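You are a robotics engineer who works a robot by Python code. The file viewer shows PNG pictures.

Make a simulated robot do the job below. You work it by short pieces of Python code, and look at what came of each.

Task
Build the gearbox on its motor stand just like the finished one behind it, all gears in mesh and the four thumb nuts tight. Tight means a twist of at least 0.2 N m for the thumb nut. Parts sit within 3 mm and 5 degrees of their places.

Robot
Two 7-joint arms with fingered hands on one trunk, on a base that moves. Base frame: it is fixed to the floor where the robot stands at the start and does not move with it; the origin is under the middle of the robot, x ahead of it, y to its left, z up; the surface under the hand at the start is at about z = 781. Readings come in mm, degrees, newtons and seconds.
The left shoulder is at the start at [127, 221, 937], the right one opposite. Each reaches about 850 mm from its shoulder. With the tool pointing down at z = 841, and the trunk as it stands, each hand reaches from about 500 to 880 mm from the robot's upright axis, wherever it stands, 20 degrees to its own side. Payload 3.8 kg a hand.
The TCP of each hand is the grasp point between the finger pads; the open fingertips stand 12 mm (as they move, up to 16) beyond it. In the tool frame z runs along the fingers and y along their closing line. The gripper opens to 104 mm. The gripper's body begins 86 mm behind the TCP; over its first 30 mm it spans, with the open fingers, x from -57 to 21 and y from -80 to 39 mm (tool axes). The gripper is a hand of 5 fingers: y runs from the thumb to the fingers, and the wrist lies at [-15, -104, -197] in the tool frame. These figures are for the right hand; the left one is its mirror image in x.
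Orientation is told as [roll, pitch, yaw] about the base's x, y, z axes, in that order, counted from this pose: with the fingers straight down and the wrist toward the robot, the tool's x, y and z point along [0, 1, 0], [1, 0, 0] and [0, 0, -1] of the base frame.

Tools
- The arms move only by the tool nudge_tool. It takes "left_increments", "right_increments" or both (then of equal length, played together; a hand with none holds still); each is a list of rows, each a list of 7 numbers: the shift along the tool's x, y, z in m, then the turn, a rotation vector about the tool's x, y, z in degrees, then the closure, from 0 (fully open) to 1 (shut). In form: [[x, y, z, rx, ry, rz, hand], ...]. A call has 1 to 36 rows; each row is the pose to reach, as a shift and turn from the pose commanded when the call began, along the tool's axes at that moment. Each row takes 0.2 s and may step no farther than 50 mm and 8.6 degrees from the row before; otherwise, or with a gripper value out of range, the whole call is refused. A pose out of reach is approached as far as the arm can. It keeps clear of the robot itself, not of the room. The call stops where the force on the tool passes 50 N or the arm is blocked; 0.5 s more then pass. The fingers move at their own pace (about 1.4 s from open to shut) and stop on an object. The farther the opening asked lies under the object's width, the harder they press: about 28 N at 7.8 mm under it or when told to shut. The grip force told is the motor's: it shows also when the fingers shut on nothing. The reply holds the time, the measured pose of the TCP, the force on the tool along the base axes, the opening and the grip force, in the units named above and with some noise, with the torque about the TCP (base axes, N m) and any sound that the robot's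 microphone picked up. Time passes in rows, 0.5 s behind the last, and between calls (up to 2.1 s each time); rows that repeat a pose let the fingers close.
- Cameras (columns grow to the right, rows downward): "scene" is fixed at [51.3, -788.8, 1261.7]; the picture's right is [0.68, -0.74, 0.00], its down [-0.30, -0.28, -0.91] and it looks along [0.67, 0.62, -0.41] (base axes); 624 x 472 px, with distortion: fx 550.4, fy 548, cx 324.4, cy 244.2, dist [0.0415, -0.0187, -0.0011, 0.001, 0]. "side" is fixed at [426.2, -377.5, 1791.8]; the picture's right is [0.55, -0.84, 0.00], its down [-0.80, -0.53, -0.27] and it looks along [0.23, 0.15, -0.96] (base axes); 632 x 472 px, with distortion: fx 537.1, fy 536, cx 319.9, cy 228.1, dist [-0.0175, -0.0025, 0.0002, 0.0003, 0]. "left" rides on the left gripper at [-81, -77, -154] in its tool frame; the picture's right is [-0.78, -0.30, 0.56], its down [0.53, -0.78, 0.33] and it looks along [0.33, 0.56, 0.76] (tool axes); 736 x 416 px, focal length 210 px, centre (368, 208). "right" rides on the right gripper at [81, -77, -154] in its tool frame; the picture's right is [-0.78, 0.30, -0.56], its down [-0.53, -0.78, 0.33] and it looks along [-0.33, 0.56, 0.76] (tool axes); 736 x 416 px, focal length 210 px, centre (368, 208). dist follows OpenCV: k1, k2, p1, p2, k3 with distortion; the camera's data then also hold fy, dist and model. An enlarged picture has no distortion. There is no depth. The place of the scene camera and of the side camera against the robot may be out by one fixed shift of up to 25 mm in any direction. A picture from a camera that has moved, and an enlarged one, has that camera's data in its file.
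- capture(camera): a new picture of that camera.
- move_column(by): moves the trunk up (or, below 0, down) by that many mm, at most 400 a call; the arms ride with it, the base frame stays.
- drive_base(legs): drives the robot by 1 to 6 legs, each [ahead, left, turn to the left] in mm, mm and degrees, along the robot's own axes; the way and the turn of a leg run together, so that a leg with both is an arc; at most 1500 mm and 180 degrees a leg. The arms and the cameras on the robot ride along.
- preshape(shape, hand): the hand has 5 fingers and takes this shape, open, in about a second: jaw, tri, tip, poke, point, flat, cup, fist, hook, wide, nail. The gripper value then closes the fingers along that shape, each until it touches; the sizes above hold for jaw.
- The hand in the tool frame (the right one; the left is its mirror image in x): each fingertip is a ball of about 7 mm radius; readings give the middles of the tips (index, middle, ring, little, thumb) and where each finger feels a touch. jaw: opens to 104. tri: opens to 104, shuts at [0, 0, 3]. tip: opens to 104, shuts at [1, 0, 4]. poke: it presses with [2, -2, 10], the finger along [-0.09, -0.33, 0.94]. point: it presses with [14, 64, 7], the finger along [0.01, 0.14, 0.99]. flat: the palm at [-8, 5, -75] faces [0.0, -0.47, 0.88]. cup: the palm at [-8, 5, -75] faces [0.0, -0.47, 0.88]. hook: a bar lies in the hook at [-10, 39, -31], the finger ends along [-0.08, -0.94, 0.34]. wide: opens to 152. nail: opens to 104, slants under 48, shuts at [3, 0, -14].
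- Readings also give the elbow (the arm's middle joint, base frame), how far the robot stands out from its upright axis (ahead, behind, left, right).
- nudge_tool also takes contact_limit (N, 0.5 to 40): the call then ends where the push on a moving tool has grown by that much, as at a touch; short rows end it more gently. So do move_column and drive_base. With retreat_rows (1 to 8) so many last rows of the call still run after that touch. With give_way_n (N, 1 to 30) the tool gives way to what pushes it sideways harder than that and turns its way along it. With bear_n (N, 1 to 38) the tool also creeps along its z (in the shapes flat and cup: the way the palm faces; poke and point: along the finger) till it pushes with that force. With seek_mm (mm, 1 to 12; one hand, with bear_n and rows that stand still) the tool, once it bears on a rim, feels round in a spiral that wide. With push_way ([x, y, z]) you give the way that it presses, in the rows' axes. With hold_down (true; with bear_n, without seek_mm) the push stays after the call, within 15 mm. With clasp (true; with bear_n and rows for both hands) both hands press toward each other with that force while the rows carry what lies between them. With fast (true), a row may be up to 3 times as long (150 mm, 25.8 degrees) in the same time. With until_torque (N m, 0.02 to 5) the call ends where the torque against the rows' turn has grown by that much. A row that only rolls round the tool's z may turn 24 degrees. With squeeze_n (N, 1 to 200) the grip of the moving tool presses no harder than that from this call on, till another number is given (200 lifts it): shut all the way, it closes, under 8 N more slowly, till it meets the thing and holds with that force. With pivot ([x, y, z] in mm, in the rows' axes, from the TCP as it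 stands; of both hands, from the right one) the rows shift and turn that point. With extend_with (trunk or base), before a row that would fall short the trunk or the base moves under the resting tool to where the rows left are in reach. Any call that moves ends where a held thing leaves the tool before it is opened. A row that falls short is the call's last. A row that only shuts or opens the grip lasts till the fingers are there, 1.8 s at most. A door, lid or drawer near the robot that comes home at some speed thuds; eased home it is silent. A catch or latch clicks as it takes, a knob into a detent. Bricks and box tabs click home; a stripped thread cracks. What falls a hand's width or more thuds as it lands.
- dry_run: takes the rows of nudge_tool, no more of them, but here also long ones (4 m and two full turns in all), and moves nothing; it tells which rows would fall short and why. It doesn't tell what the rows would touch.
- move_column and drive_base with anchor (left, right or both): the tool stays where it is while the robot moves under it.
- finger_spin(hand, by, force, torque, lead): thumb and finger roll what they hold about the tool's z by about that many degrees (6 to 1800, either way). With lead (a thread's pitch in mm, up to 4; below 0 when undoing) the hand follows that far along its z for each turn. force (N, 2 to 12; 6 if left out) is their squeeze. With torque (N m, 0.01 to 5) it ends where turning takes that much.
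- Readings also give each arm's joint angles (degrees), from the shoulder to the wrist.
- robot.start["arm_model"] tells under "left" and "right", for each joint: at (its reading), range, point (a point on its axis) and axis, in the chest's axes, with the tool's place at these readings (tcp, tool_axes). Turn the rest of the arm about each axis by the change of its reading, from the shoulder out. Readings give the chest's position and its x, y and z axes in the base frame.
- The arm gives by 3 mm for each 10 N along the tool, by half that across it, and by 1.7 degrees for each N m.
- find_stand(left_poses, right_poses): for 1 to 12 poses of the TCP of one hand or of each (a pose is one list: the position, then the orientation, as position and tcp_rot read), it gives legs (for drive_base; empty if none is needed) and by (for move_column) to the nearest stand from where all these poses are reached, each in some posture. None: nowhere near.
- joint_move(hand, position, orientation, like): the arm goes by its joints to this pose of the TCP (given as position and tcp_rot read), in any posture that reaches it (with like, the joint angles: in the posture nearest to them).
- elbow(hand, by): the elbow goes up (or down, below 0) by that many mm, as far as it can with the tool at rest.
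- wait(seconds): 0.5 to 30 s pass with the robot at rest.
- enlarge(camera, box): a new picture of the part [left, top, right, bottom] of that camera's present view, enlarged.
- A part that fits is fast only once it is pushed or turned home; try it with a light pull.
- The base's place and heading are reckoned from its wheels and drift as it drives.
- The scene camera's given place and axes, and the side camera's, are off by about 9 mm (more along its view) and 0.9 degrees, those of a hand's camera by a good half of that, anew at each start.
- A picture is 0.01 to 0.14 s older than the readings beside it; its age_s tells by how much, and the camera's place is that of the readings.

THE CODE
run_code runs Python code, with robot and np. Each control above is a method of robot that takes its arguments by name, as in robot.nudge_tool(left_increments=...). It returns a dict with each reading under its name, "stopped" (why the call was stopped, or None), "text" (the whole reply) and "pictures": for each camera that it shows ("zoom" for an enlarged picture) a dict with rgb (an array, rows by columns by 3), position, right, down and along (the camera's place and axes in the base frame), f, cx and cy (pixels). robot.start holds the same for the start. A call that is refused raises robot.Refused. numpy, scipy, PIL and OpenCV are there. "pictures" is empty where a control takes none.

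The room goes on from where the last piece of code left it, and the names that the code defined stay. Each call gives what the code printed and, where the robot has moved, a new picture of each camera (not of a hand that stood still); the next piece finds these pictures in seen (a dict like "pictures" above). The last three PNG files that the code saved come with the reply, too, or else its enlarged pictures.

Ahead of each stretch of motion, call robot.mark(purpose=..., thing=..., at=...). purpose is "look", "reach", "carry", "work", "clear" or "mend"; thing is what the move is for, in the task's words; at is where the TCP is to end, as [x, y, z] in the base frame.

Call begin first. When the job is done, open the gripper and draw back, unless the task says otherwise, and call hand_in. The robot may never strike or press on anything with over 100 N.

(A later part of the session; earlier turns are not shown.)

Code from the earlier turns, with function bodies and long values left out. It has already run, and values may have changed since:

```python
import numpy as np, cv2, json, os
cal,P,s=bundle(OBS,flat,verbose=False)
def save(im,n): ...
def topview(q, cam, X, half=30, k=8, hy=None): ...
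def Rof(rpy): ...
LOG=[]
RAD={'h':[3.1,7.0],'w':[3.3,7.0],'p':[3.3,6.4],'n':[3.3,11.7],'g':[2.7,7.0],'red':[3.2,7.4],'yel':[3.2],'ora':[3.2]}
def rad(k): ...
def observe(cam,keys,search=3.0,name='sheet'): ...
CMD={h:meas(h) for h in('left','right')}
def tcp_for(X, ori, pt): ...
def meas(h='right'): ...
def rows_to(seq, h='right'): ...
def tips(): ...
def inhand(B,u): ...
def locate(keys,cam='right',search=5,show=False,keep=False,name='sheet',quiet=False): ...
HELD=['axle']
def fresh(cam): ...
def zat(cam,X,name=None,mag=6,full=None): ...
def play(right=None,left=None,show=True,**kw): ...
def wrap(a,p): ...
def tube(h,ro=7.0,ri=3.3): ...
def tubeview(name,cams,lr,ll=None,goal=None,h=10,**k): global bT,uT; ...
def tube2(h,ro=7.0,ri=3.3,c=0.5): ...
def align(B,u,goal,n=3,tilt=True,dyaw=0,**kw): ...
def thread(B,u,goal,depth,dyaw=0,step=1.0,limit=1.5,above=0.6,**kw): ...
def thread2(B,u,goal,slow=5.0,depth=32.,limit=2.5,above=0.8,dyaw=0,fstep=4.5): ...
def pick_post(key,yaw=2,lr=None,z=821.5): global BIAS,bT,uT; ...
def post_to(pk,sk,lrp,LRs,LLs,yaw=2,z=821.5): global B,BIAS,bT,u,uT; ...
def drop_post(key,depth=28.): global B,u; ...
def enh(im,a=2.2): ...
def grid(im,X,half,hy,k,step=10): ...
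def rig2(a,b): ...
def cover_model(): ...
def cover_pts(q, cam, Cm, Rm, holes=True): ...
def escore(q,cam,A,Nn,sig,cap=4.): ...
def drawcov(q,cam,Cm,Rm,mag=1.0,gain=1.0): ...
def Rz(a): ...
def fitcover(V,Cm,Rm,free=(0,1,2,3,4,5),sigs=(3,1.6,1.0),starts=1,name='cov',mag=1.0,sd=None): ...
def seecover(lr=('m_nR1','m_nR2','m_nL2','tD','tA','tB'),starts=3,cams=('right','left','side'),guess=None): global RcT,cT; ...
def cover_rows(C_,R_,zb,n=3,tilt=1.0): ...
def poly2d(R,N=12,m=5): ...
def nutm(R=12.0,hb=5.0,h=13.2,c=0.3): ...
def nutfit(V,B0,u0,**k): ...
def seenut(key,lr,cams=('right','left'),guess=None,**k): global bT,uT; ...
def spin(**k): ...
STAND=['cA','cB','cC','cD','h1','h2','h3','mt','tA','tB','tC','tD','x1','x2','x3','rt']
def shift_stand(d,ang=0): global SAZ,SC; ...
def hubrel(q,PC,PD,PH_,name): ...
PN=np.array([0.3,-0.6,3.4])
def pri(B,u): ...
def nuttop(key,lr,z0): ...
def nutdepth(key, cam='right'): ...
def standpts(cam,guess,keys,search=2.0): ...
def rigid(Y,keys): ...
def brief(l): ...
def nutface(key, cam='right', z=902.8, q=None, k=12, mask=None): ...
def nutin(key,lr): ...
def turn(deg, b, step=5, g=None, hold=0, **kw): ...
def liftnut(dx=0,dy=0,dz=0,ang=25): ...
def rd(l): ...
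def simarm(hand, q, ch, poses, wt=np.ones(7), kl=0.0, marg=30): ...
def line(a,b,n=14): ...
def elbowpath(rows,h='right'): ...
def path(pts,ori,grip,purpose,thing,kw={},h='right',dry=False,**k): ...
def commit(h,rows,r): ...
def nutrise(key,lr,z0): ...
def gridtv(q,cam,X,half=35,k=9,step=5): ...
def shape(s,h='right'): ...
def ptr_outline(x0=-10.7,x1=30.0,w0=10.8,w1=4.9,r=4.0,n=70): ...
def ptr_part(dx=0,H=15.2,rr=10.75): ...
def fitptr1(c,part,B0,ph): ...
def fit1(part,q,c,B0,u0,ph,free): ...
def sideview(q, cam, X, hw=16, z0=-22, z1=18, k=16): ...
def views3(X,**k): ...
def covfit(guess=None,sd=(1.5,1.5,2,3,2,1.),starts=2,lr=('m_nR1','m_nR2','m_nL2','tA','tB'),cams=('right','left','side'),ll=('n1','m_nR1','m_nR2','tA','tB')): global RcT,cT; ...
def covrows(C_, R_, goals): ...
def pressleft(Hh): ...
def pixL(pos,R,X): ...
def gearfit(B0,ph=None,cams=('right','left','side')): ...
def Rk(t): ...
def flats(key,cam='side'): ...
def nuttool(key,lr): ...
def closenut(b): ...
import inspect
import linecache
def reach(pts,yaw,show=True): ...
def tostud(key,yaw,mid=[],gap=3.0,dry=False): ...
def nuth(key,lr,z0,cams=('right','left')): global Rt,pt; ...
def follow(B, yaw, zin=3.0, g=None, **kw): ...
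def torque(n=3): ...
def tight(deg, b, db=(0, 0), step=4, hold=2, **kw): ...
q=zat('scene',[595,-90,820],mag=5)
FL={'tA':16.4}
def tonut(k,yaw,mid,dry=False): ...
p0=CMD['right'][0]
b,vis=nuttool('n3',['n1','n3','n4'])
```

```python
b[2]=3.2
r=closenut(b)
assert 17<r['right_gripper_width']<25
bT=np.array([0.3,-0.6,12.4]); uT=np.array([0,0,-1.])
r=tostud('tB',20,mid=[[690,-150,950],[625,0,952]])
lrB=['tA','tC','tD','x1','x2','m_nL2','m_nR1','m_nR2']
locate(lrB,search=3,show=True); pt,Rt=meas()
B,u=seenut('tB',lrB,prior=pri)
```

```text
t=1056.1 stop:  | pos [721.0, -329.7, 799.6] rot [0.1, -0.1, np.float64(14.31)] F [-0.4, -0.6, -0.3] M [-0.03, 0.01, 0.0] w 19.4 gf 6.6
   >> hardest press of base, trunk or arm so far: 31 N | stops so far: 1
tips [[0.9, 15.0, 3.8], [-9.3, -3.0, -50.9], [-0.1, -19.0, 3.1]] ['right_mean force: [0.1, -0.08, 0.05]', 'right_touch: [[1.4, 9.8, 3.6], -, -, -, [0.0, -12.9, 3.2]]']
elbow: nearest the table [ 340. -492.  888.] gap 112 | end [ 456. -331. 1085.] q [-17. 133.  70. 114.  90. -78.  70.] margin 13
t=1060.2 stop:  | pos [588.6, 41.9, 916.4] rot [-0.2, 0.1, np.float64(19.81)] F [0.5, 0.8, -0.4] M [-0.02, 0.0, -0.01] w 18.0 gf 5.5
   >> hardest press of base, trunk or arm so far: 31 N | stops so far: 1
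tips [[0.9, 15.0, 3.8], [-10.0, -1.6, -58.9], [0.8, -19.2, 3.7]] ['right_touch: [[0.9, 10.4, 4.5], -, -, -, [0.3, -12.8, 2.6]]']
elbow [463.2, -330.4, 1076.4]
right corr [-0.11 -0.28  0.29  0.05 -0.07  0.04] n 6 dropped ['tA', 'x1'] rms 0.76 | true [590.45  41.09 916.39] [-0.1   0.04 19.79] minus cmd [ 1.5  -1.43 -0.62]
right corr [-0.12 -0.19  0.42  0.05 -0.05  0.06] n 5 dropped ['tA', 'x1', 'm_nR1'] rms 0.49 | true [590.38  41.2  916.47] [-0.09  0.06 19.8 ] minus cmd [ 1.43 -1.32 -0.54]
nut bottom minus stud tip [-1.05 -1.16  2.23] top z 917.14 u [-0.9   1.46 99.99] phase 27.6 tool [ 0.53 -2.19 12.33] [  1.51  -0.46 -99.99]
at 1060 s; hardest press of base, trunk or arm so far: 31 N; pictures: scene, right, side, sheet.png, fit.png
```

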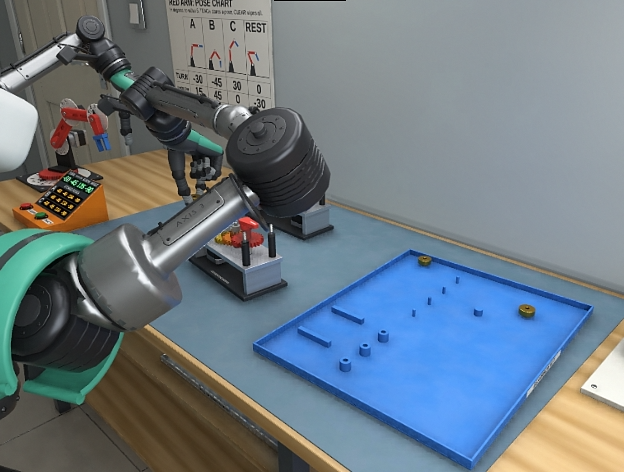

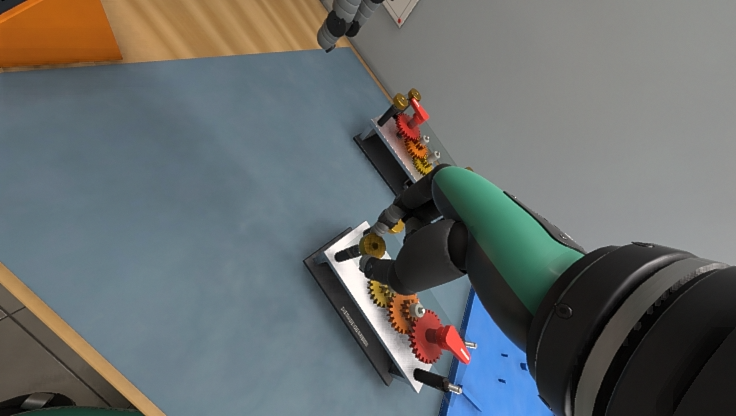

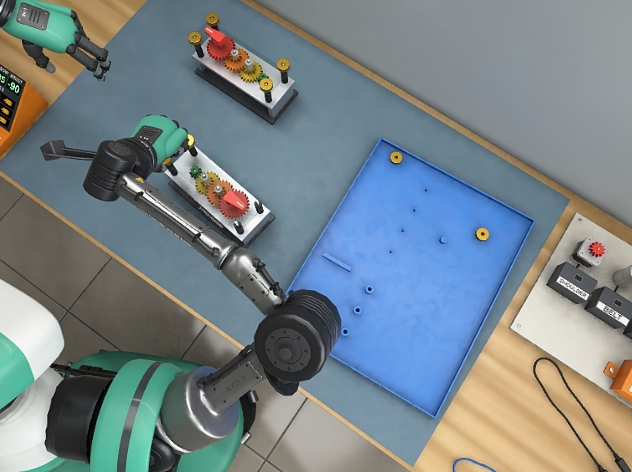

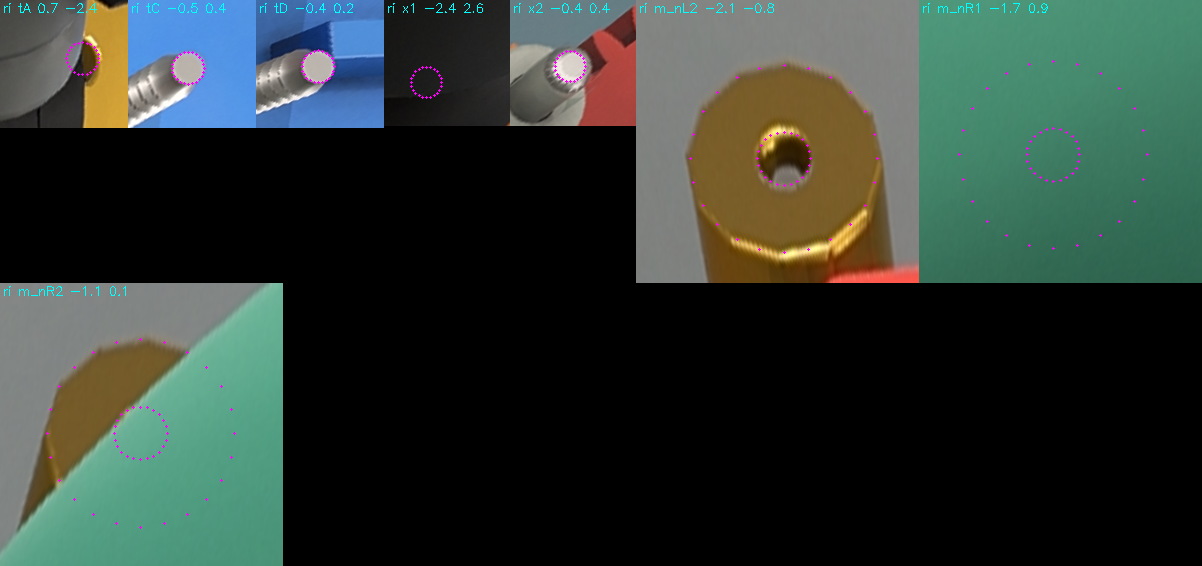

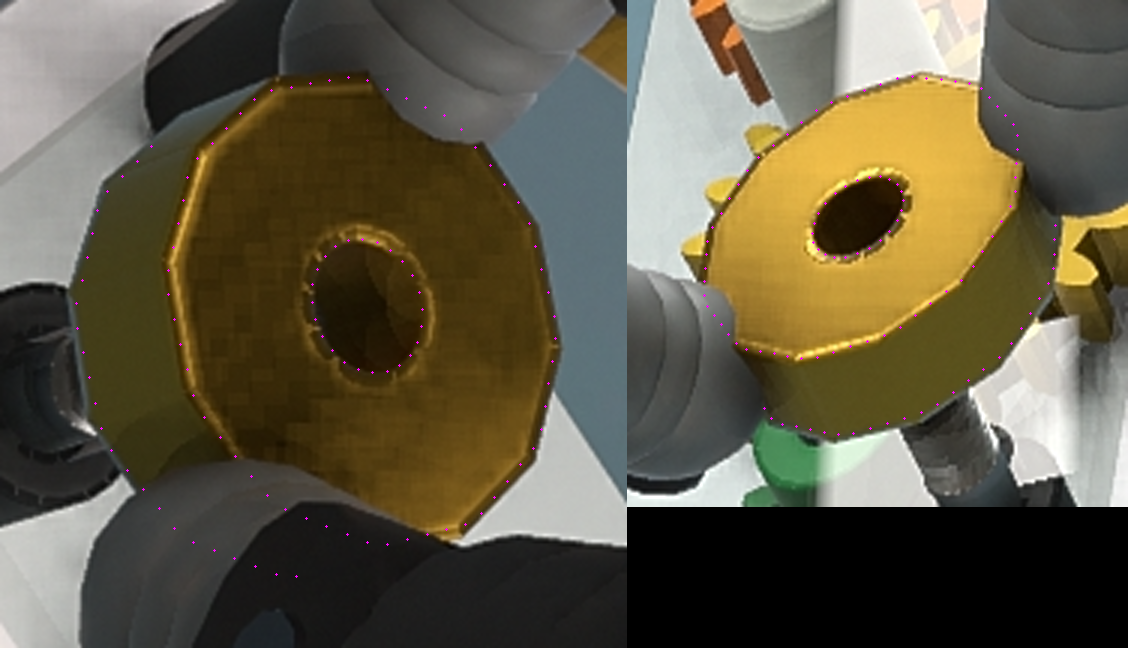

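```python
lrB=['tC','tD','x2','m_nL2']
B1=B.copy(); B,u=seenut('tB',lrB,prior=pri); B=(B+B1)/2; B[:2]=P['tB'][:2]+0.85*(B[:2]-P['tB'][:2])
u2=u*[.4,.4,1]; u2/=np.linalg.norm(u2)
robot.mark(purpose='carry',thing='thumb nut',at=(P['tB']+[0,0,3.5]).tolist())
r=thread(B,u2,P['tB'],9.5,limit=2.0)
locate(lrB,search=3); pt,Rt=meas()
B,u=seenut('tB',lrB,prior=pri)
```

```text
right corr [-0.23 -0.11  0.35  0.04 -0.08  0.06] n 4 dropped [] rms 0.40 | true [590.35  41.25 916.47] [-0.12  0.04 19.81] minus cmd [ 1.4  -1.27 -0.54]
nut bottom minus stud tip [-1.18 -1.06  2.26] top z 917.17 u [ -0.5    0.72 100.  ] phase 21.6 tool [ 0.62 -2.27 12.3 ] [   0.64   -0.29 -100.  ]
t=1063.2 stop: stopped in row 12 (right hand): the force on the tool changed by as mu | pos [590.0, 43.6, 906.8] rot [-0.2, 0.1, np.float64(19.81)] F [-1.6, -1.5, -1.0] M [0.0, -0.02, 0.0] w 14.7 gf 6.2
   syncR [ 0.14  0.02 19.97] [1. 1. 1.]
   sync [590.3   43.67 906.95] moved [ 0.38  0.24 -0.41]
   >> hardest press of base, trunk or arm so far: 31 N | stops so far: 1
went down 10.053470087368055 of 11.746390828397239
tips [[0.2, 13.8, 4.7], [-7.1, -2.1, -59.1], [0.4, -19.6, 3.0]] ['right_touch: [[1.4, 9.5, 5.0], -, -, -, [-0.9, -14.4, 3.3]]']
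right corr [-0.08 -0.35 -0.83  0.1  -0.02  0.03] n 4 dropped [] rms 0.56 | true [591.43  43.2  907.04] [-0.1   0.06 19.79] minus cmd [ 1.13 -0.47  0.08]
right corr [-0.08 -0.34 -0.82  0.1  -0.01  0.03] n 4 dropped [] rms 0.56 | true [591.44  43.2  907.04] [-0.1   0.06 19.79] minus cmd [ 1.13 -0.46  0.09]
nut bottom minus stud tip [-0.17 -0.26 -7.98] top z 906.92 u [ 0.26  1.32 99.99] phase 22.8 tool [-0.45 -2.73 13.12] [  0.97   0.59 -99.99]
at 1063 s; hardest press of base, trunk or arm so far: 31 N; pictures: scene, right, side, fit.png
```

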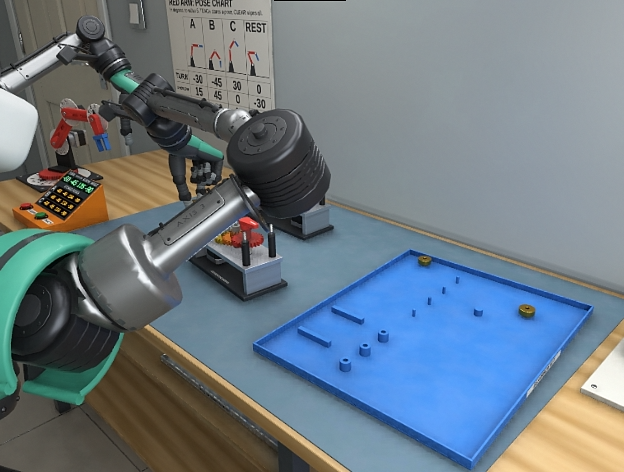

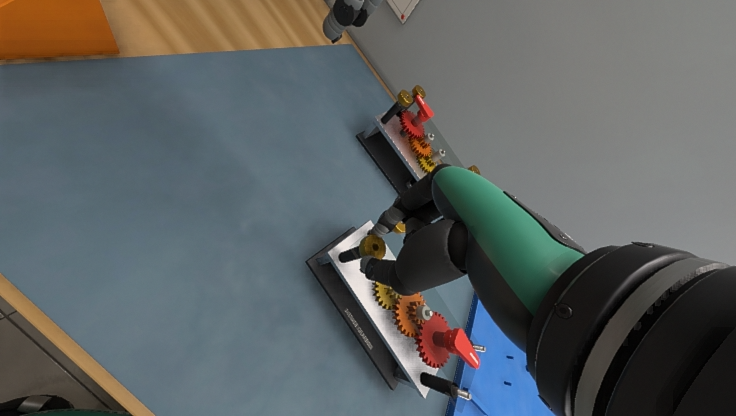

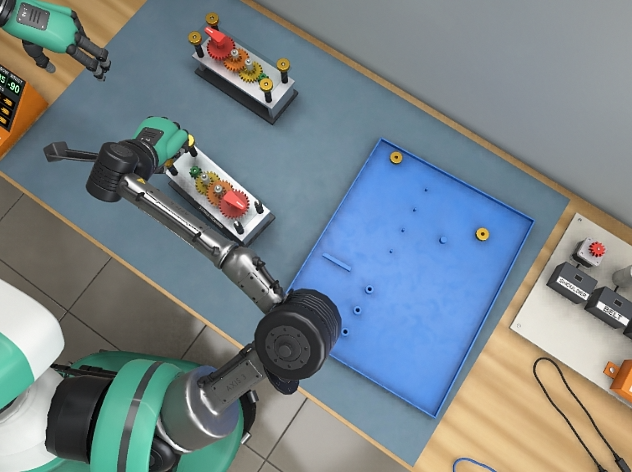

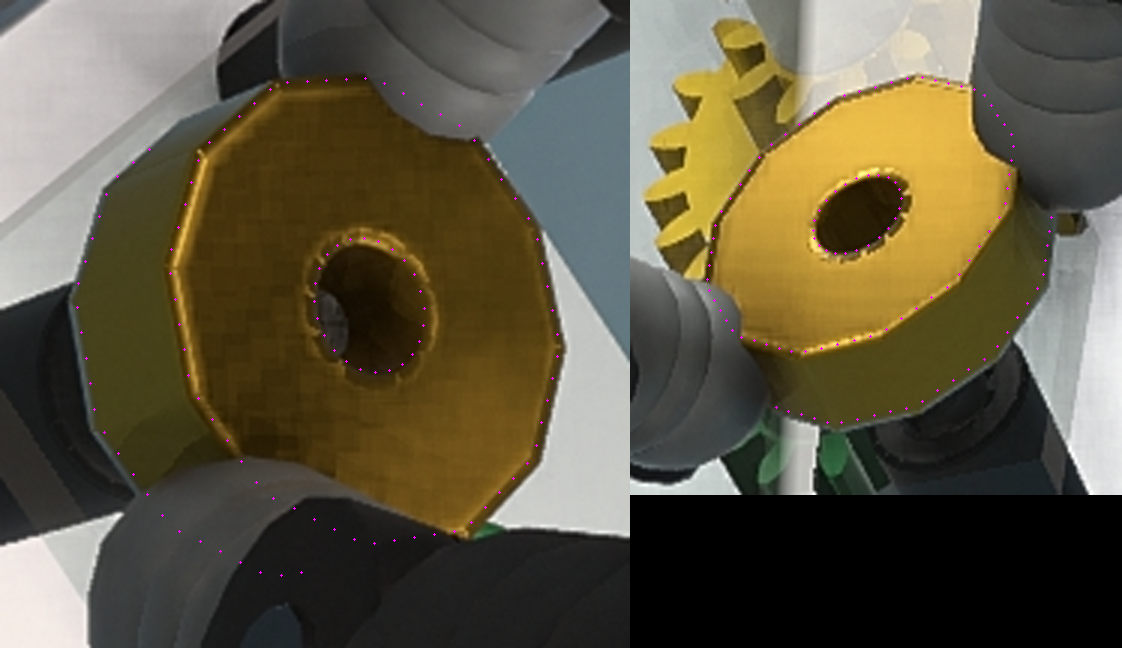

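```python
robot.mark(purpose='work',thing='thumb nut',at=[589.3,42.1,903.0])
p0,Rc=CMD['right']; d=Rc@np.array([-0.4,-1.7,0])
r=play(right=rows_to([(p0+d*.5+[0,0,-0.5],None,1.0),(p0+d+[0,0,-1.4],None,1.0)])); tips()
r=spin(by=470,force=6); HELD[0]=None
B,ph=nuth('tB',lrB,905.0)
```

```text
t=1064.0 stop:  | pos [588.7, 42.8, 906.2] rot [0.3, 0.1, np.float64(19.71)] F [2.2, -1.7, 0.4] M [0.01, -0.05, 0.01] w 15.5 gf 5.8
   >> hardest press of base, trunk or arm so far: 31 N | stops so far: 1
tips [[-0.1, 15.3, 4.7], [-7.1, -2.1, -59.1], [0.0, -18.3, 3.5]] ['right_touch: [[-0.3, 10.8, 4.9], -, -, -, [-0.6, -12.3, 3.1]]']
t=1088.3 stop:  | pos [590.2, 45.3, 906.6] rot [0.3, 0.2, np.float64(19.71)] F [0.4, 0.3, -0.6] M [-0.01, 0.01, 0.0] w 20.5 gf 0.0
   >> hardest press of base, trunk or arm so far: 31 N | stops so far: 1 | fingers rolled: 469.0 | strokes: 12
tips [[7.2, 17.9, 5.4], [-7.9, -2.9, -52.3], [-8.9, -20.6, 3.2]] []
   syncR [ 0.18  0.09 19.94] [1. 1. 1.]
   sync [588.22  42.58 904.73] moved [-0.63 -0.13 -0.83]
nut top z 904.59 off stud [-0.06 -0.44] phase 18.6 in tool [-1.42 -0.98  5.03] true tcp [589.6   43.3  905.63] yaw 19.9
at 1088 s; hardest press of base, trunk or arm so far: 31 N; pictures: scene, right, side, fit.png
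```

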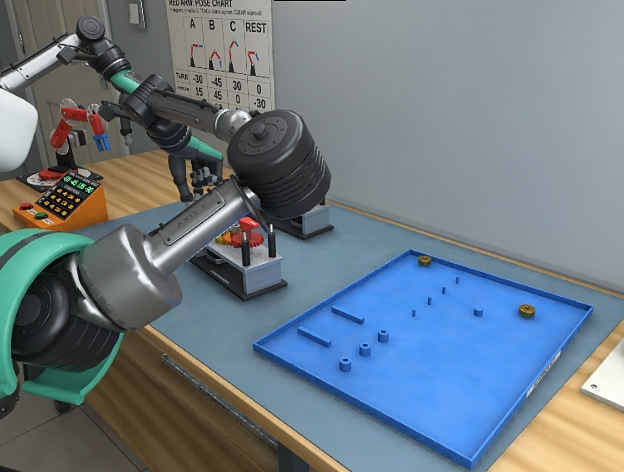

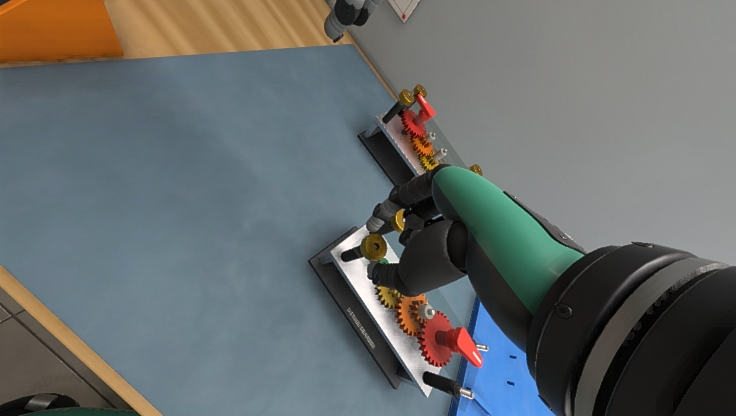

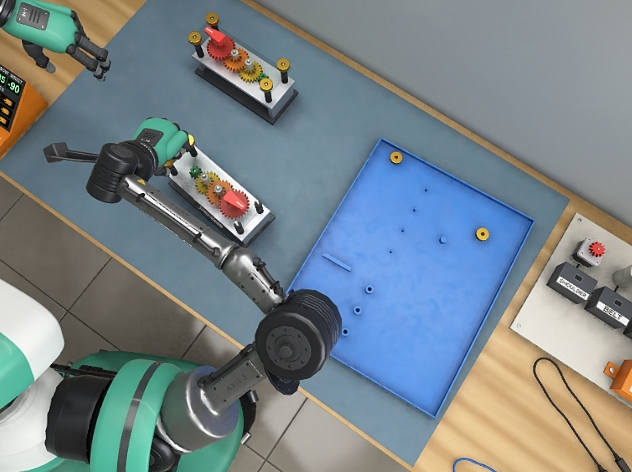

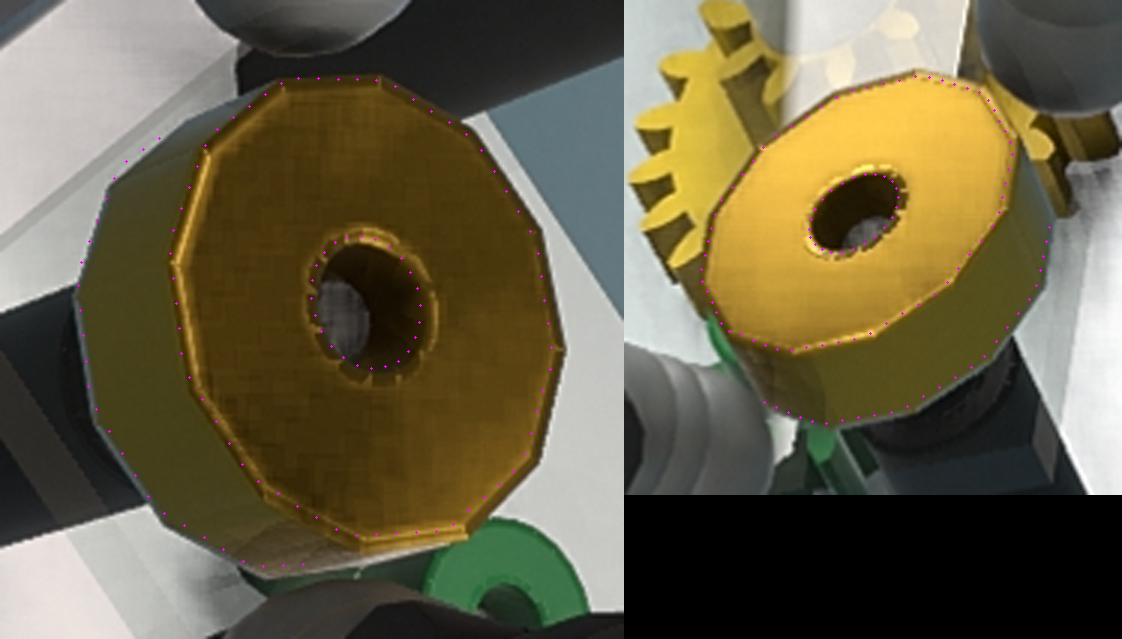

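```python
r=follow(B,20,zin=2.5,g=0.72)
r=spin(by=470,force=6)
B,ph=nuth('tB',lrB,903.2)
if not r['stopped']:
    r=spin(by=270,force=6)
    B,ph=nuth('tB',lrB,902.8)
locate(lrB+['tB'],search=2)
Yn,ph2,rr,vis=nutface('tB'); print(Yn-P['tB'],'flats',ph2); FL['tB']=ph2
```

```text
t=1089.9 stop:  | pos [588.7, 41.3, 903.9] rot [-0.1, 0.1, np.float64(19.81)] F [0.0, -0.8, -0.5] M [0.01, 0.02, 0.01] w 27.6 gf 0.1
   >> hardest press of base, trunk or arm so far: 31 N | stops so far: 1
tips [[-1.0, 21.9, 3.6], [-7.8, -3.0, -47.6], [-0.2, -22.6, 3.2]] []
t=1116.6 stop:  | pos [588.7, 41.4, 903.9] rot [-0.1, 0.1, np.float64(19.81)] F [-0.3, -0.9, -0.4] M [0.01, -0.01, -0.01] w 21.6 gf 0.0
   >> hardest press of base, trunk or arm so far: 31 N | stops so far: 1 | fingers rolled: 473.0 | strokes: 12
tips [[8.2, 19.2, 5.6], [-8.2, -1.8, -52.5], [-7.4, -19.8, 2.5]] ['right_mean force: [1.52, -0.03, 0.11]']
   syncR [ 0.    0.   19.99] [1. 1. 1.]
   sync [588.41  40.93 902.85] moved [0.26 0.19 0.66]
nut top z 903.09 off stud [ 0.21 -0.52] phase 3.6 in tool [1.76 0.15 5.11] true tcp [589.86  39.9  904.21] yaw 19.9
t=1129.7 stop: it turns too hard, or the strokes slip, at about 0.16 N m | pos [588.3, 41.8, 903.8] rot [-0.2, 0.0, np.float64(20.11)] F [0.2, 0.8, 0.7] M [-0.01, 0.0, 0.01] w 28.5 gf 0.0
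   >> hardest press of base, trunk or arm so far: 31 N | stops so far: 1 | fingers rolled: 189.0 | strokes: 5 | stopped: it turns too hard, or the strokes slip, at about 0.16 N m
tips [[0.0, 22.4, 3.0], [-9.0, -3.3, -51.8], [0.3, -20.6, 3.1]] ['right_mean force: [-1.52, -0.57, 0.12]']
   syncR [-0.02  0.01 20.04] [1. 1. 1.]
   sync [588.63  40.97 903.11] moved [0.22 0.04 0.26]
nut top z 902.30 off stud [-0.15 -0.4 ] phase 18.7 in tool [ 0.69 -0.12  4.71] true tcp [589.39  41.09 903.02] yaw 20.0
right corr [ 0.59  0.01 -0.02  0.03 -0.04  0.01] n 5 dropped [] rms 0.70 | true [589.39  41.42 903.19] [-0.12  0.04 19.94] minus cmd [0.76 0.44 0.08]
[-0.02 -0.26  0.89] flats 18.73285974258684
at 1130 s; hardest press of base, trunk or arm so far: 31 N; pictures: scene, right, side, fit.png
```

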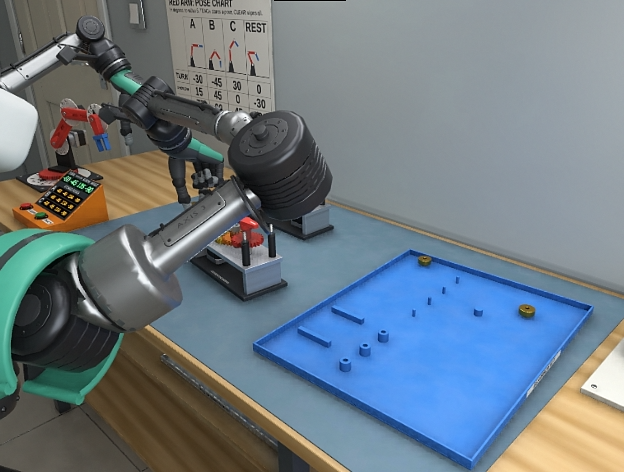

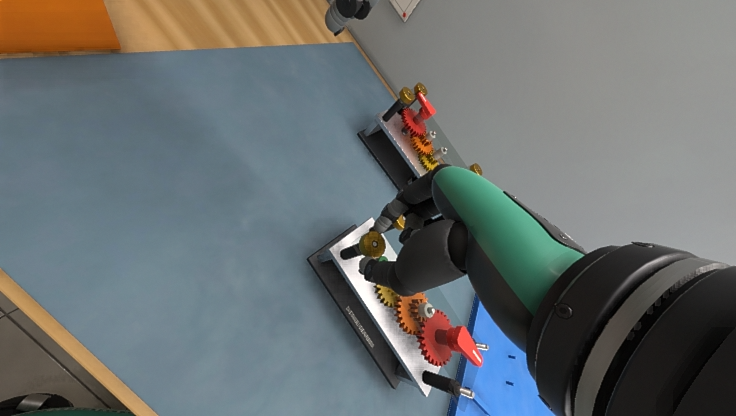

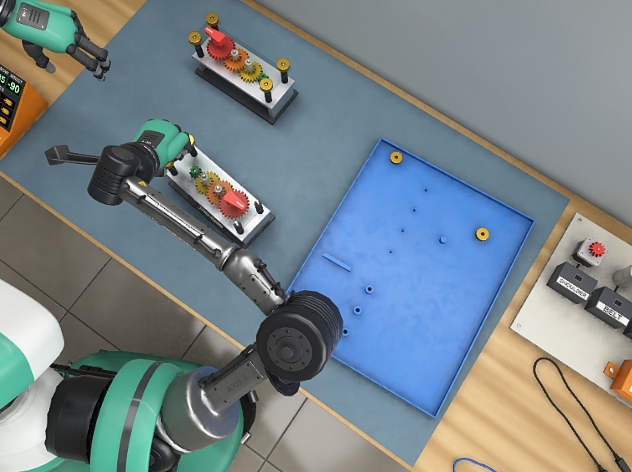

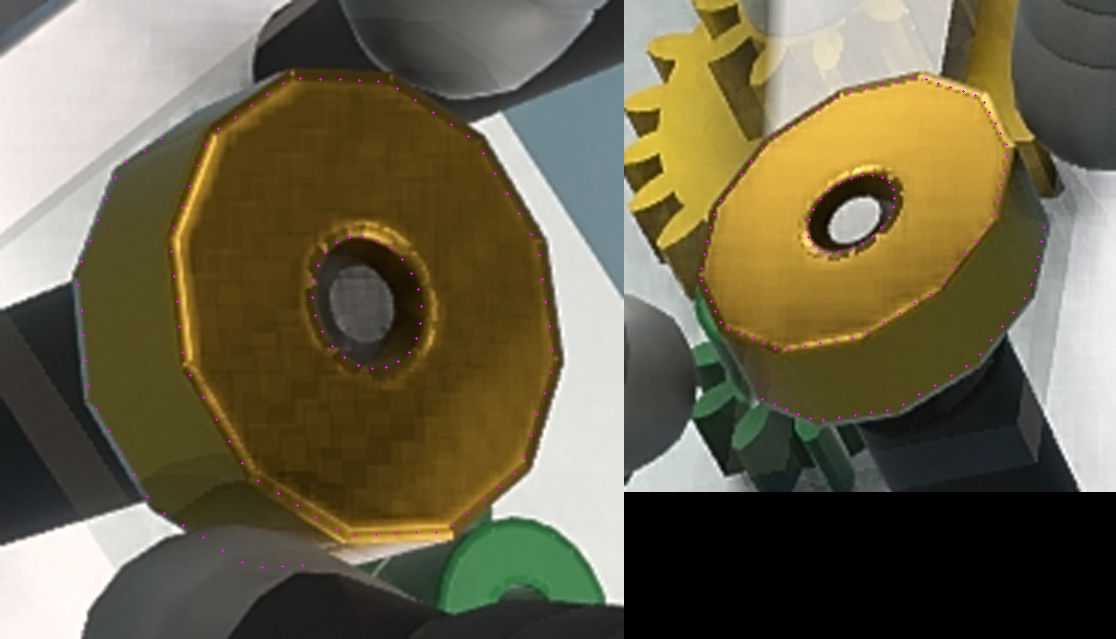

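```python
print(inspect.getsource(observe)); print({k:RAD[k] for k in('m_nR1','tA','n1','x1')})
p0=CMD['right'][0]
for yaw in(84.8,54.8,114.8):
    print(yaw); rows=tonut('n1',yaw,[[p0[0],p0[1],960],[760,-170,945]],dry=True); print(None if rows is None else len(rows))
fresh('side'); q=zat('side',P['n1'],mag=6); save(topview(q,'side',np.array([*P['n1'][:2],797.3]),60,5),'tv')
```

```text
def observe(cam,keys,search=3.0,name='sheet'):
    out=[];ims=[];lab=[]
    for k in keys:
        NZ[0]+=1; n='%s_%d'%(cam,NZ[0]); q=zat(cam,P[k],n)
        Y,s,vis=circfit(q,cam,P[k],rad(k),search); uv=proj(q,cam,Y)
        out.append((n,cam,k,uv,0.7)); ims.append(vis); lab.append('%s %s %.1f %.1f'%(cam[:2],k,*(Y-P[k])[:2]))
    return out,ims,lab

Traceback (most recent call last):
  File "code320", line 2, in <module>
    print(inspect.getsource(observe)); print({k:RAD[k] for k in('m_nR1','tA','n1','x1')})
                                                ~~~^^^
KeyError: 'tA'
at 1130 s; hardest press of base, trunk or arm so far: 31 N; pictures: none, as the robot has not moved
```

```python
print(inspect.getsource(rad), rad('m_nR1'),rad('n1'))
p0=CMD['right'][0]
for yaw in(84.8,54.8,114.8):
    print(yaw); rows=tonut('n1',yaw,[[p0[0],p0[1],960],[760,-170,945]],dry=True); print(None if rows is None else len(rows))
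fresh('side'); q=zat('side',P['n1'],mag=6); im=topview(q,'side',np.array([*P['n1'][:2],797.3]),60,5).copy()
for i in range(0,600,50): im[i,::4]=255; im[::4,i]=255
save(im,'tv')
```

```text
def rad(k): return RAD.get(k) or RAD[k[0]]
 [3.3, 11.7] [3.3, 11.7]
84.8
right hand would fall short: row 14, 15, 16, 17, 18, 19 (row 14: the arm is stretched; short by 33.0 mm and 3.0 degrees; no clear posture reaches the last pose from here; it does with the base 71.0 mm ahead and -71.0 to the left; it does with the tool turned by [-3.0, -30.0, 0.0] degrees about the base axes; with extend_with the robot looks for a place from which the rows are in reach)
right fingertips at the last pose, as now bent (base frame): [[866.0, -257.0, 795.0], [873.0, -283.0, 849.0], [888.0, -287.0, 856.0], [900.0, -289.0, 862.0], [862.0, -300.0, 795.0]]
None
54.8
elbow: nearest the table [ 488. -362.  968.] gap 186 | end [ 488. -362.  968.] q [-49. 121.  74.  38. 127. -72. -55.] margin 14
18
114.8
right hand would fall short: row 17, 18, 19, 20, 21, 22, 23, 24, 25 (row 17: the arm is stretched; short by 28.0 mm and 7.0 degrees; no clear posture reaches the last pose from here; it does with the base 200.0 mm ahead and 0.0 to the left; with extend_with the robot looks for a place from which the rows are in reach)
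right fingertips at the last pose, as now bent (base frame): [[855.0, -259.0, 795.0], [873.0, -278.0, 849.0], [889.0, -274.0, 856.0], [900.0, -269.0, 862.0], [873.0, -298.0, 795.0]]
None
at 1130 s; hardest press of base, trunk or arm so far: 31 N; pictures: scene, side, tv.png
```

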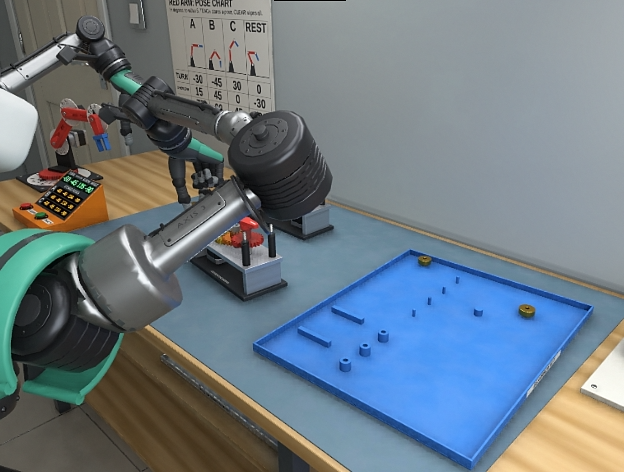

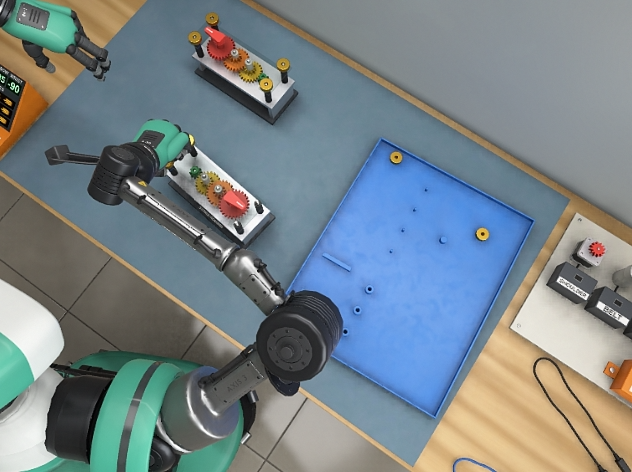

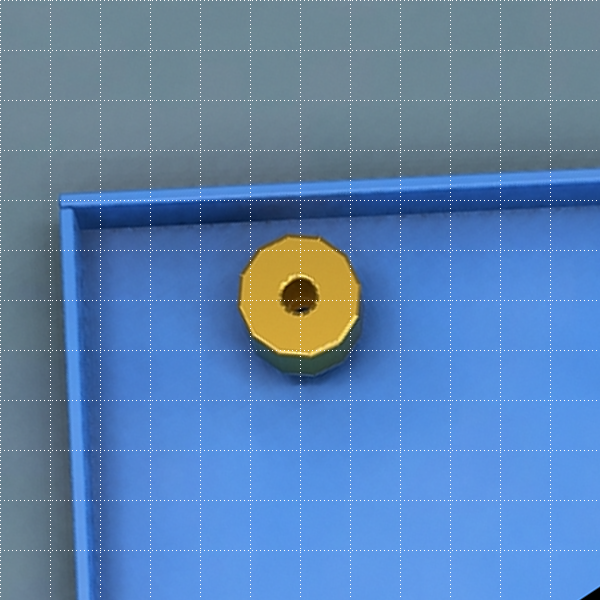

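```python
p0=CMD['right'][0]
for yaw in(60,64,68,72):
    print(yaw); rows=tonut('n1',yaw,[[p0[0],p0[1],960],[760,-170,945]],dry=True); print(None if rows is None else len(rows))
for yaw in(15,45,75):
    print('n4',yaw); rows=tonut('n4',yaw,[[p0[0],p0[1],960],[760,-270,945]],dry=True); print(None if rows is None else len(rows))
```

```text
60
elbow: nearest the table [ 498. -342.  966.] gap 184 | end [ 498. -342.  966.] q [-51. 125.  76.  29. 129. -77. -63.] margin 14
18
64
right hand would fall short: row 14, 15 (row 14: the arm is stretched; short by 4.0 mm and 0.0 degrees; another posture of the arm reaches the last pose; with extend_with the robot looks for a place from which the rows are in reach)
right fingertips at the last pose, as now bent (base frame): [[874.0, -259.0, 795.0], [871.0, -286.0, 849.0], [884.0, -295.0, 856.0], [895.0, -302.0, 862.0], [855.0, -298.0, 795.0]]
None
68
right hand would fall short: row 14, 15, 16, 17, 18 (row 14: the arm is stretched; short by 18.0 mm and 0.0 degrees; no clear posture reaches the last pose from here; it does with the base 100.0 mm ahead and 0.0 to the left; it does with the tool turned by [-6.0, -14.0, 0.0] degrees about the base axes; with extend_with the robot looks for a place from which the rows are in reach)
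right fingertips at the last pose, as now bent (base frame): [[872.0, -259.0, 795.0], [871.0, -285.0, 849.0], [885.0, -294.0, 856.0], [896.0, -299.0, 862.0], [856.0, -298.0, 795.0]]
None
72
right hand would fall short: row 14, 15, 16, 17, 18 (row 14: the arm is stretched; short by 32.0 mm and 0.0 degrees; no clear posture reaches the last pose from here; it does with the base 100.0 mm ahead and 0.0 to the left; it does with the tool turned by [14.0, -27.0, 0.0] degrees about the base axes; with extend_with the robot looks for a place from which the rows are in reach)
right fingertips at the last pose, as now bent (base frame): [[871.0, -258.0, 795.0], [872.0, -285.0, 849.0], [886.0, -292.0, 856.0], [897.0, -297.0, 862.0], [858.0, -299.0, 795.0]]
None
n4 15
elbow: nearest the table [ 408. -456.  952.] gap 170 | end [ 408. -456.  952.] q [-30.  97.  63.  49. 104. -65. -27.] margin 14
22
n4 45
right hand would fall short: row 18, 19, 20, 21, 22 (row 18: the arm is stretched; short by 35.0 mm and 0.0 degrees; no clear posture reaches the last pose from here; it does with the base 0.0 mm ahead and -100.0 to the left; it does with the tool turned by [0.0, -30.0, 0.0] degrees about the base axes; with extend_with the robot looks for a place from which the rows are in reach)
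right fingertips at the last pose, as now bent (base frame): [[837.0, -482.0, 795.0], [825.0, -506.0, 849.0], [835.0, -520.0, 856.0], [842.0, -529.0, 862.0], [806.0, -513.0, 795.0]]
None
n4 75
right hand would fall short: row 16, 17, 18, 19, 20, 21, 22 (row 16: the arm is stretched; short by 40.0 mm and 5.0 degrees; no clear posture reaches the last pose from here; it does with the base 0.0 mm ahead and -200.0 to the left; with extend_with the robot looks for a place from which the rows are in reach)
right fingertips at the last pose, as now bent (base frame): [[826.0, -476.0, 795.0], [829.0, -503.0, 849.0], [843.0, -510.0, 856.0], [855.0, -514.0, 862.0], [815.0, -518.0, 795.0]]
None
at 1130 s; hardest press of base, trunk or arm so far: 31 N; pictures: scene, side
```

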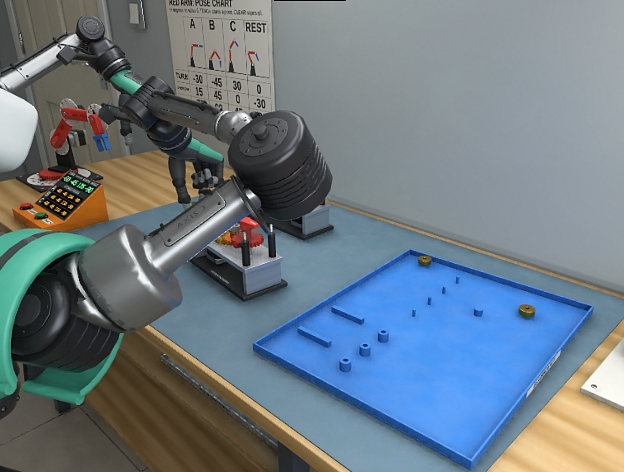

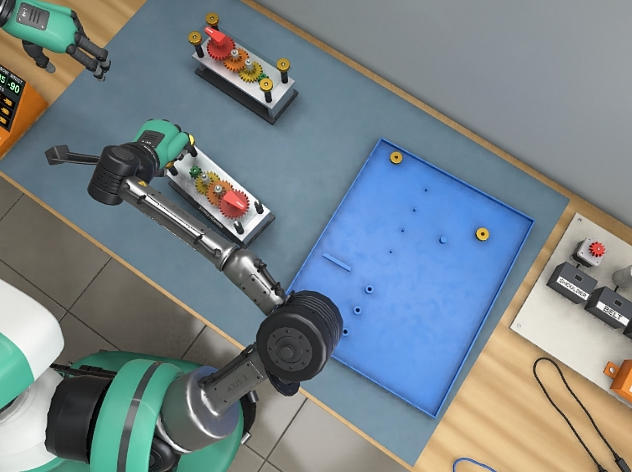

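```python
q=zat('side',[920,-280,781],mag=3); im=topview(q,'side',np.array([920,-280,781.]),100,3).copy()
for i in range(0,600,60): im[i,::4]=255; im[::4,i]=255
save(im,'tv')
p0=CMD['right'][0]
for yaw in(-65.2,54.8):
    print(yaw); rows=tonut('n1',yaw,[[p0[0],p0[1],960],[760,-170,945]],dry=True); print(None if rows is None else len(rows))
```

```text
-65.2
elbow: nearest the table [ 500. -314. 1007.] gap 225 | end [ 500. -314. 1007.] q [-39. 133.  53.  55.  77. -88.  93.] margin 12
23
54.8
elbow: nearest the table [ 488. -362.  968.] gap 186 | end [ 488. -362.  968.] q [-49. 121.  74.  38. 127. -72. -55.] margin 14
18
at 1130 s; hardest press of base, trunk or arm so far: 31 N; pictures: scene, side, tv.png
```

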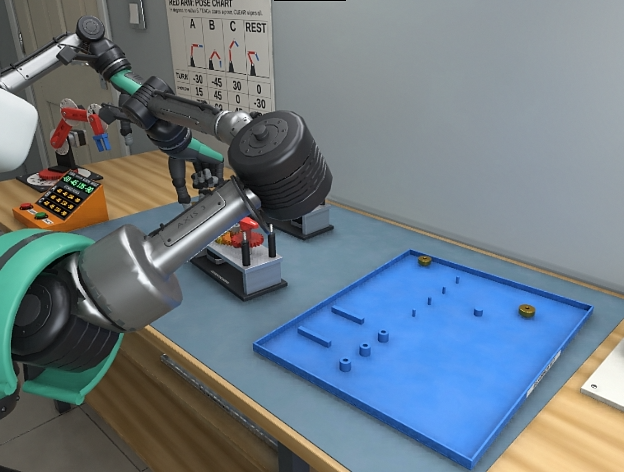

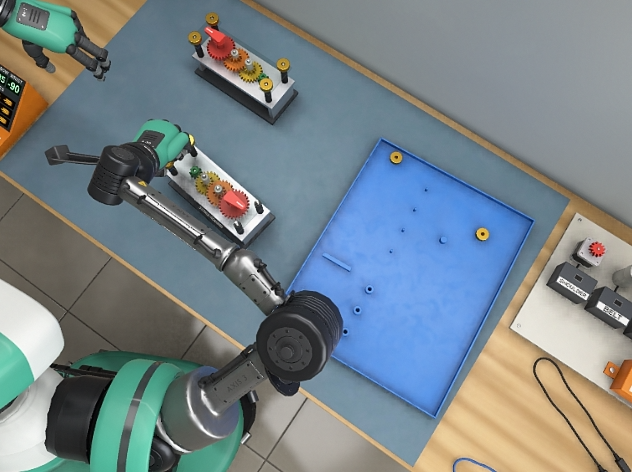

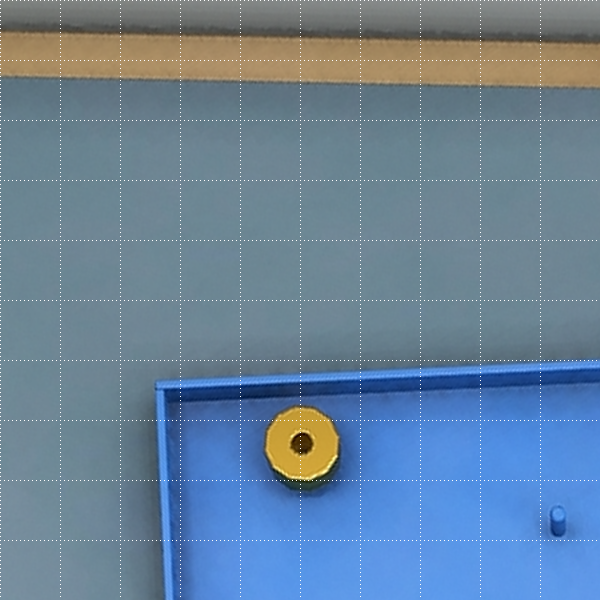

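```python
p0=CMD['right'][0]
Rn=Rof([0,0,-69]); t1=tcp_for([*P['n1'][:2],794.8],Rn,PN)-[1.1,-0.5,0.0]
r=path([[p0[0],p0[1],960],[770,-180,950],[t1[0],t1[1],870],t1+[0,0,16]],Rn,0.65,'reach','thumb nut',ospan=(.13,.95),gspan=(.1,.5),acc=8,blend=30)
b,vis=nuttool('n1',['n1','n4']); save(vis,'tv')
```

```text
elbow: nearest the table [ 503. -303. 1010.] gap 228 | end [ 503. -303. 1010.] q [-39. 135.  54.  51.  78. -91.  94.] margin 10
t=1134.3 stop:  | pos [862.0, -281.9, 814.8] rot [0.0, 0.0, np.float64(-68.79)] F [-0.6, 0.2, 0.1] M [-0.01, -0.01, -0.02] w 33.1 gf 0.0
   >> hardest press of base, trunk or arm so far: 31 N | stops so far: 1
tips [[0.0, 24.8, 4.0], [-9.2, -4.1, -46.3], [0.0, -25.8, 3.0]] []
elbow [502.5, -303.0, 1009.8]
nut in tool [ 0.61  0.2  20.25] at [ 863.84 -283.09  798.7 ] tcp minus cmd [ 0.25 -0.44  0.85]
at 1134 s; hardest press of base, trunk or arm so far: 31 N; pictures: scene, right, side, tv.png
```

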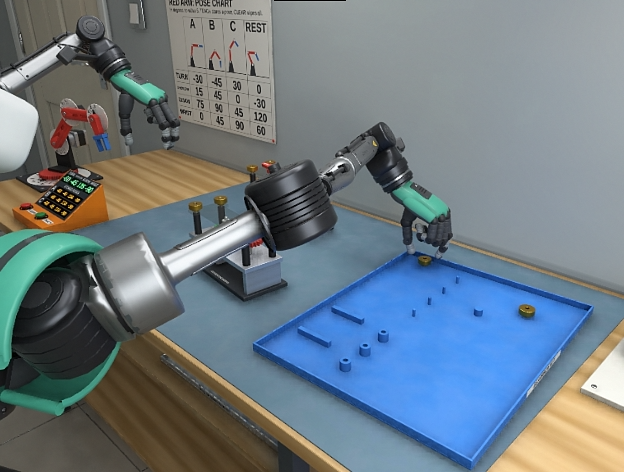

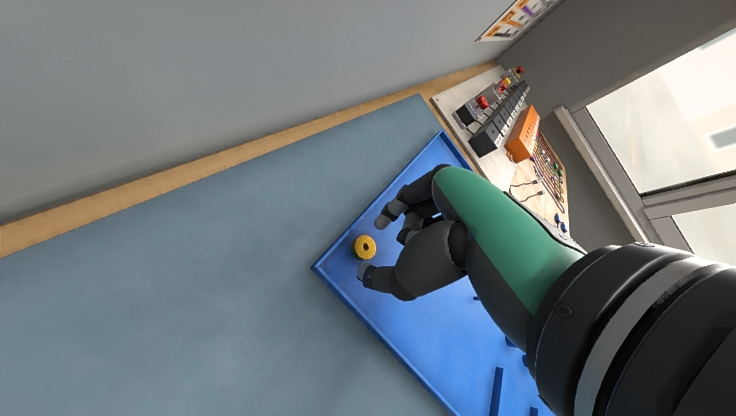

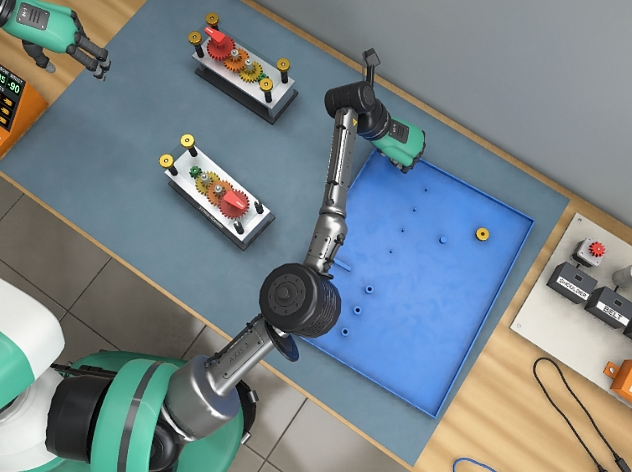

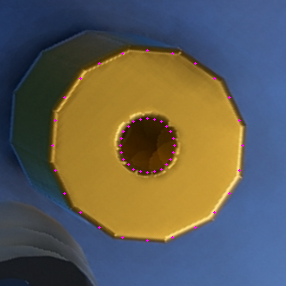

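```python
P['nA']=np.array([P['tA'][0]+0.1,P['tA'][1]-0.1,902.65]); P['nB']=np.array([P['tB'][0],P['tB'][1]-0.25,902.55])
STAND+=['nA','nB']
LL=('m_nR1','m_nR2','nA','nB','tA','tB')
def seenut(key,lr,cams=('right','left'),guess=None,**k):
    global bT,uT
    locate(lr,search=3)
    for c in cams:
        if c=='left': locate([x for x in LL if x!=key],cam='left',search=3)
        elif c!='right': fresh(c)
    pt,Rt=meas(); B0,u0=guess or (pt+Rt@bT,Rt@uT); V=[(zat(c,B0+u0*9),c) for c in cams]
    B_,u_,p_=nutfit(V,B0,u0,**k); bT,uT=inhand(B_,u_)
    print('nut bottom minus stud tip',B_-P[key],'top z %.2f'%(B_[2]+13),'u',u_*100,'phase %.1f'%p_[0],'tool',bT,uT*100); return B_,u_
robot.mark(purpose='reach',thing='thumb nut',at=t1.tolist())
dx,dy=0.0003,0.0004
r=play(right=[[dx,dy,0.005,0,0,0,0.65],[dx,dy,0.012,0,0,0,0.65],[dx,dy,0.0166,0,0,0,0.65],[dx,dy,0.0166,0,0,0,1.0],[dx,dy,0.0166,0,0,0,1.0]],squeeze_n=6); tips(); HELD[0]='thumb nut'
assert 14<r['right_gripper_width']<25 and not r['stopped']
bT=np.array([0.3,-1.0,12.4]); uT=np.array([0,0,-1.])
r=tostud('tC',62,mid=[[760,-200,945]],gap=3.5)
lrC=['nA','nB','tD','x1','x2']
locate(lrC,search=3,show=True); pt,Rt=meas()
```

```text
t=1136.7 stop:  | pos [863.7, -282.9, 797.9] rot [0.0, 0.0, np.float64(-68.79)] F [1.3, -0.5, -0.3] M [0.01, 0.0, -0.03] w 16.6 gf 5.7
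   >> hardest press of base, trunk or arm so far: 31 N | stops so far: 1
tips [[-0.3, 15.3, 3.5], [-7.8, -3.2, -52.9], [0.7, -18.0, 3.0]] ['right_mean force: [0.22, -0.2, 0.32]', 'right_touch: [[1.7, 11.1, 5.0], -, -, -, [-0.1, -14.8, 3.1]]']
elbow: nearest the table [ 398. -460.  969.] gap 187 | end [ 398. -460.  969.] q [-12.  97.  68. 112. 111. -78.  -5.] margin 11
t=1143.2 stop:  | pos [617.4, -133.0, 916.9] rot [-0.1, 0.0, np.float64(62.11)] F [-0.2, 0.5, -0.7] M [0.02, -0.02, -0.03] w 15.4 gf 3.4
   >> hardest press of base, trunk or arm so far: 31 N | stops so far: 1
tips [[0.6, 15.7, 5.0], [-8.4, -4.1, -53.2], [1.1, -19.4, 2.6]] ['right_touch: [[1.6, 11.4, 5.2], -, -, -, [1.6, -13.2, 3.6]]']
elbow [397.3, -462.2, 968.1]
right corr [ 0.92  1.91  0.5   0.09 -0.06 -0.03] n 5 dropped [] rms 1.27 | true [ 616.56 -132.75  917.67] [-0.23 -0.04 62.1 ] minus cmd [ 0.55 -0.    0.11]
at 1143 s; hardest press of base, trunk or arm so far: 31 N; pictures: scene, right, side, sheet.png
```

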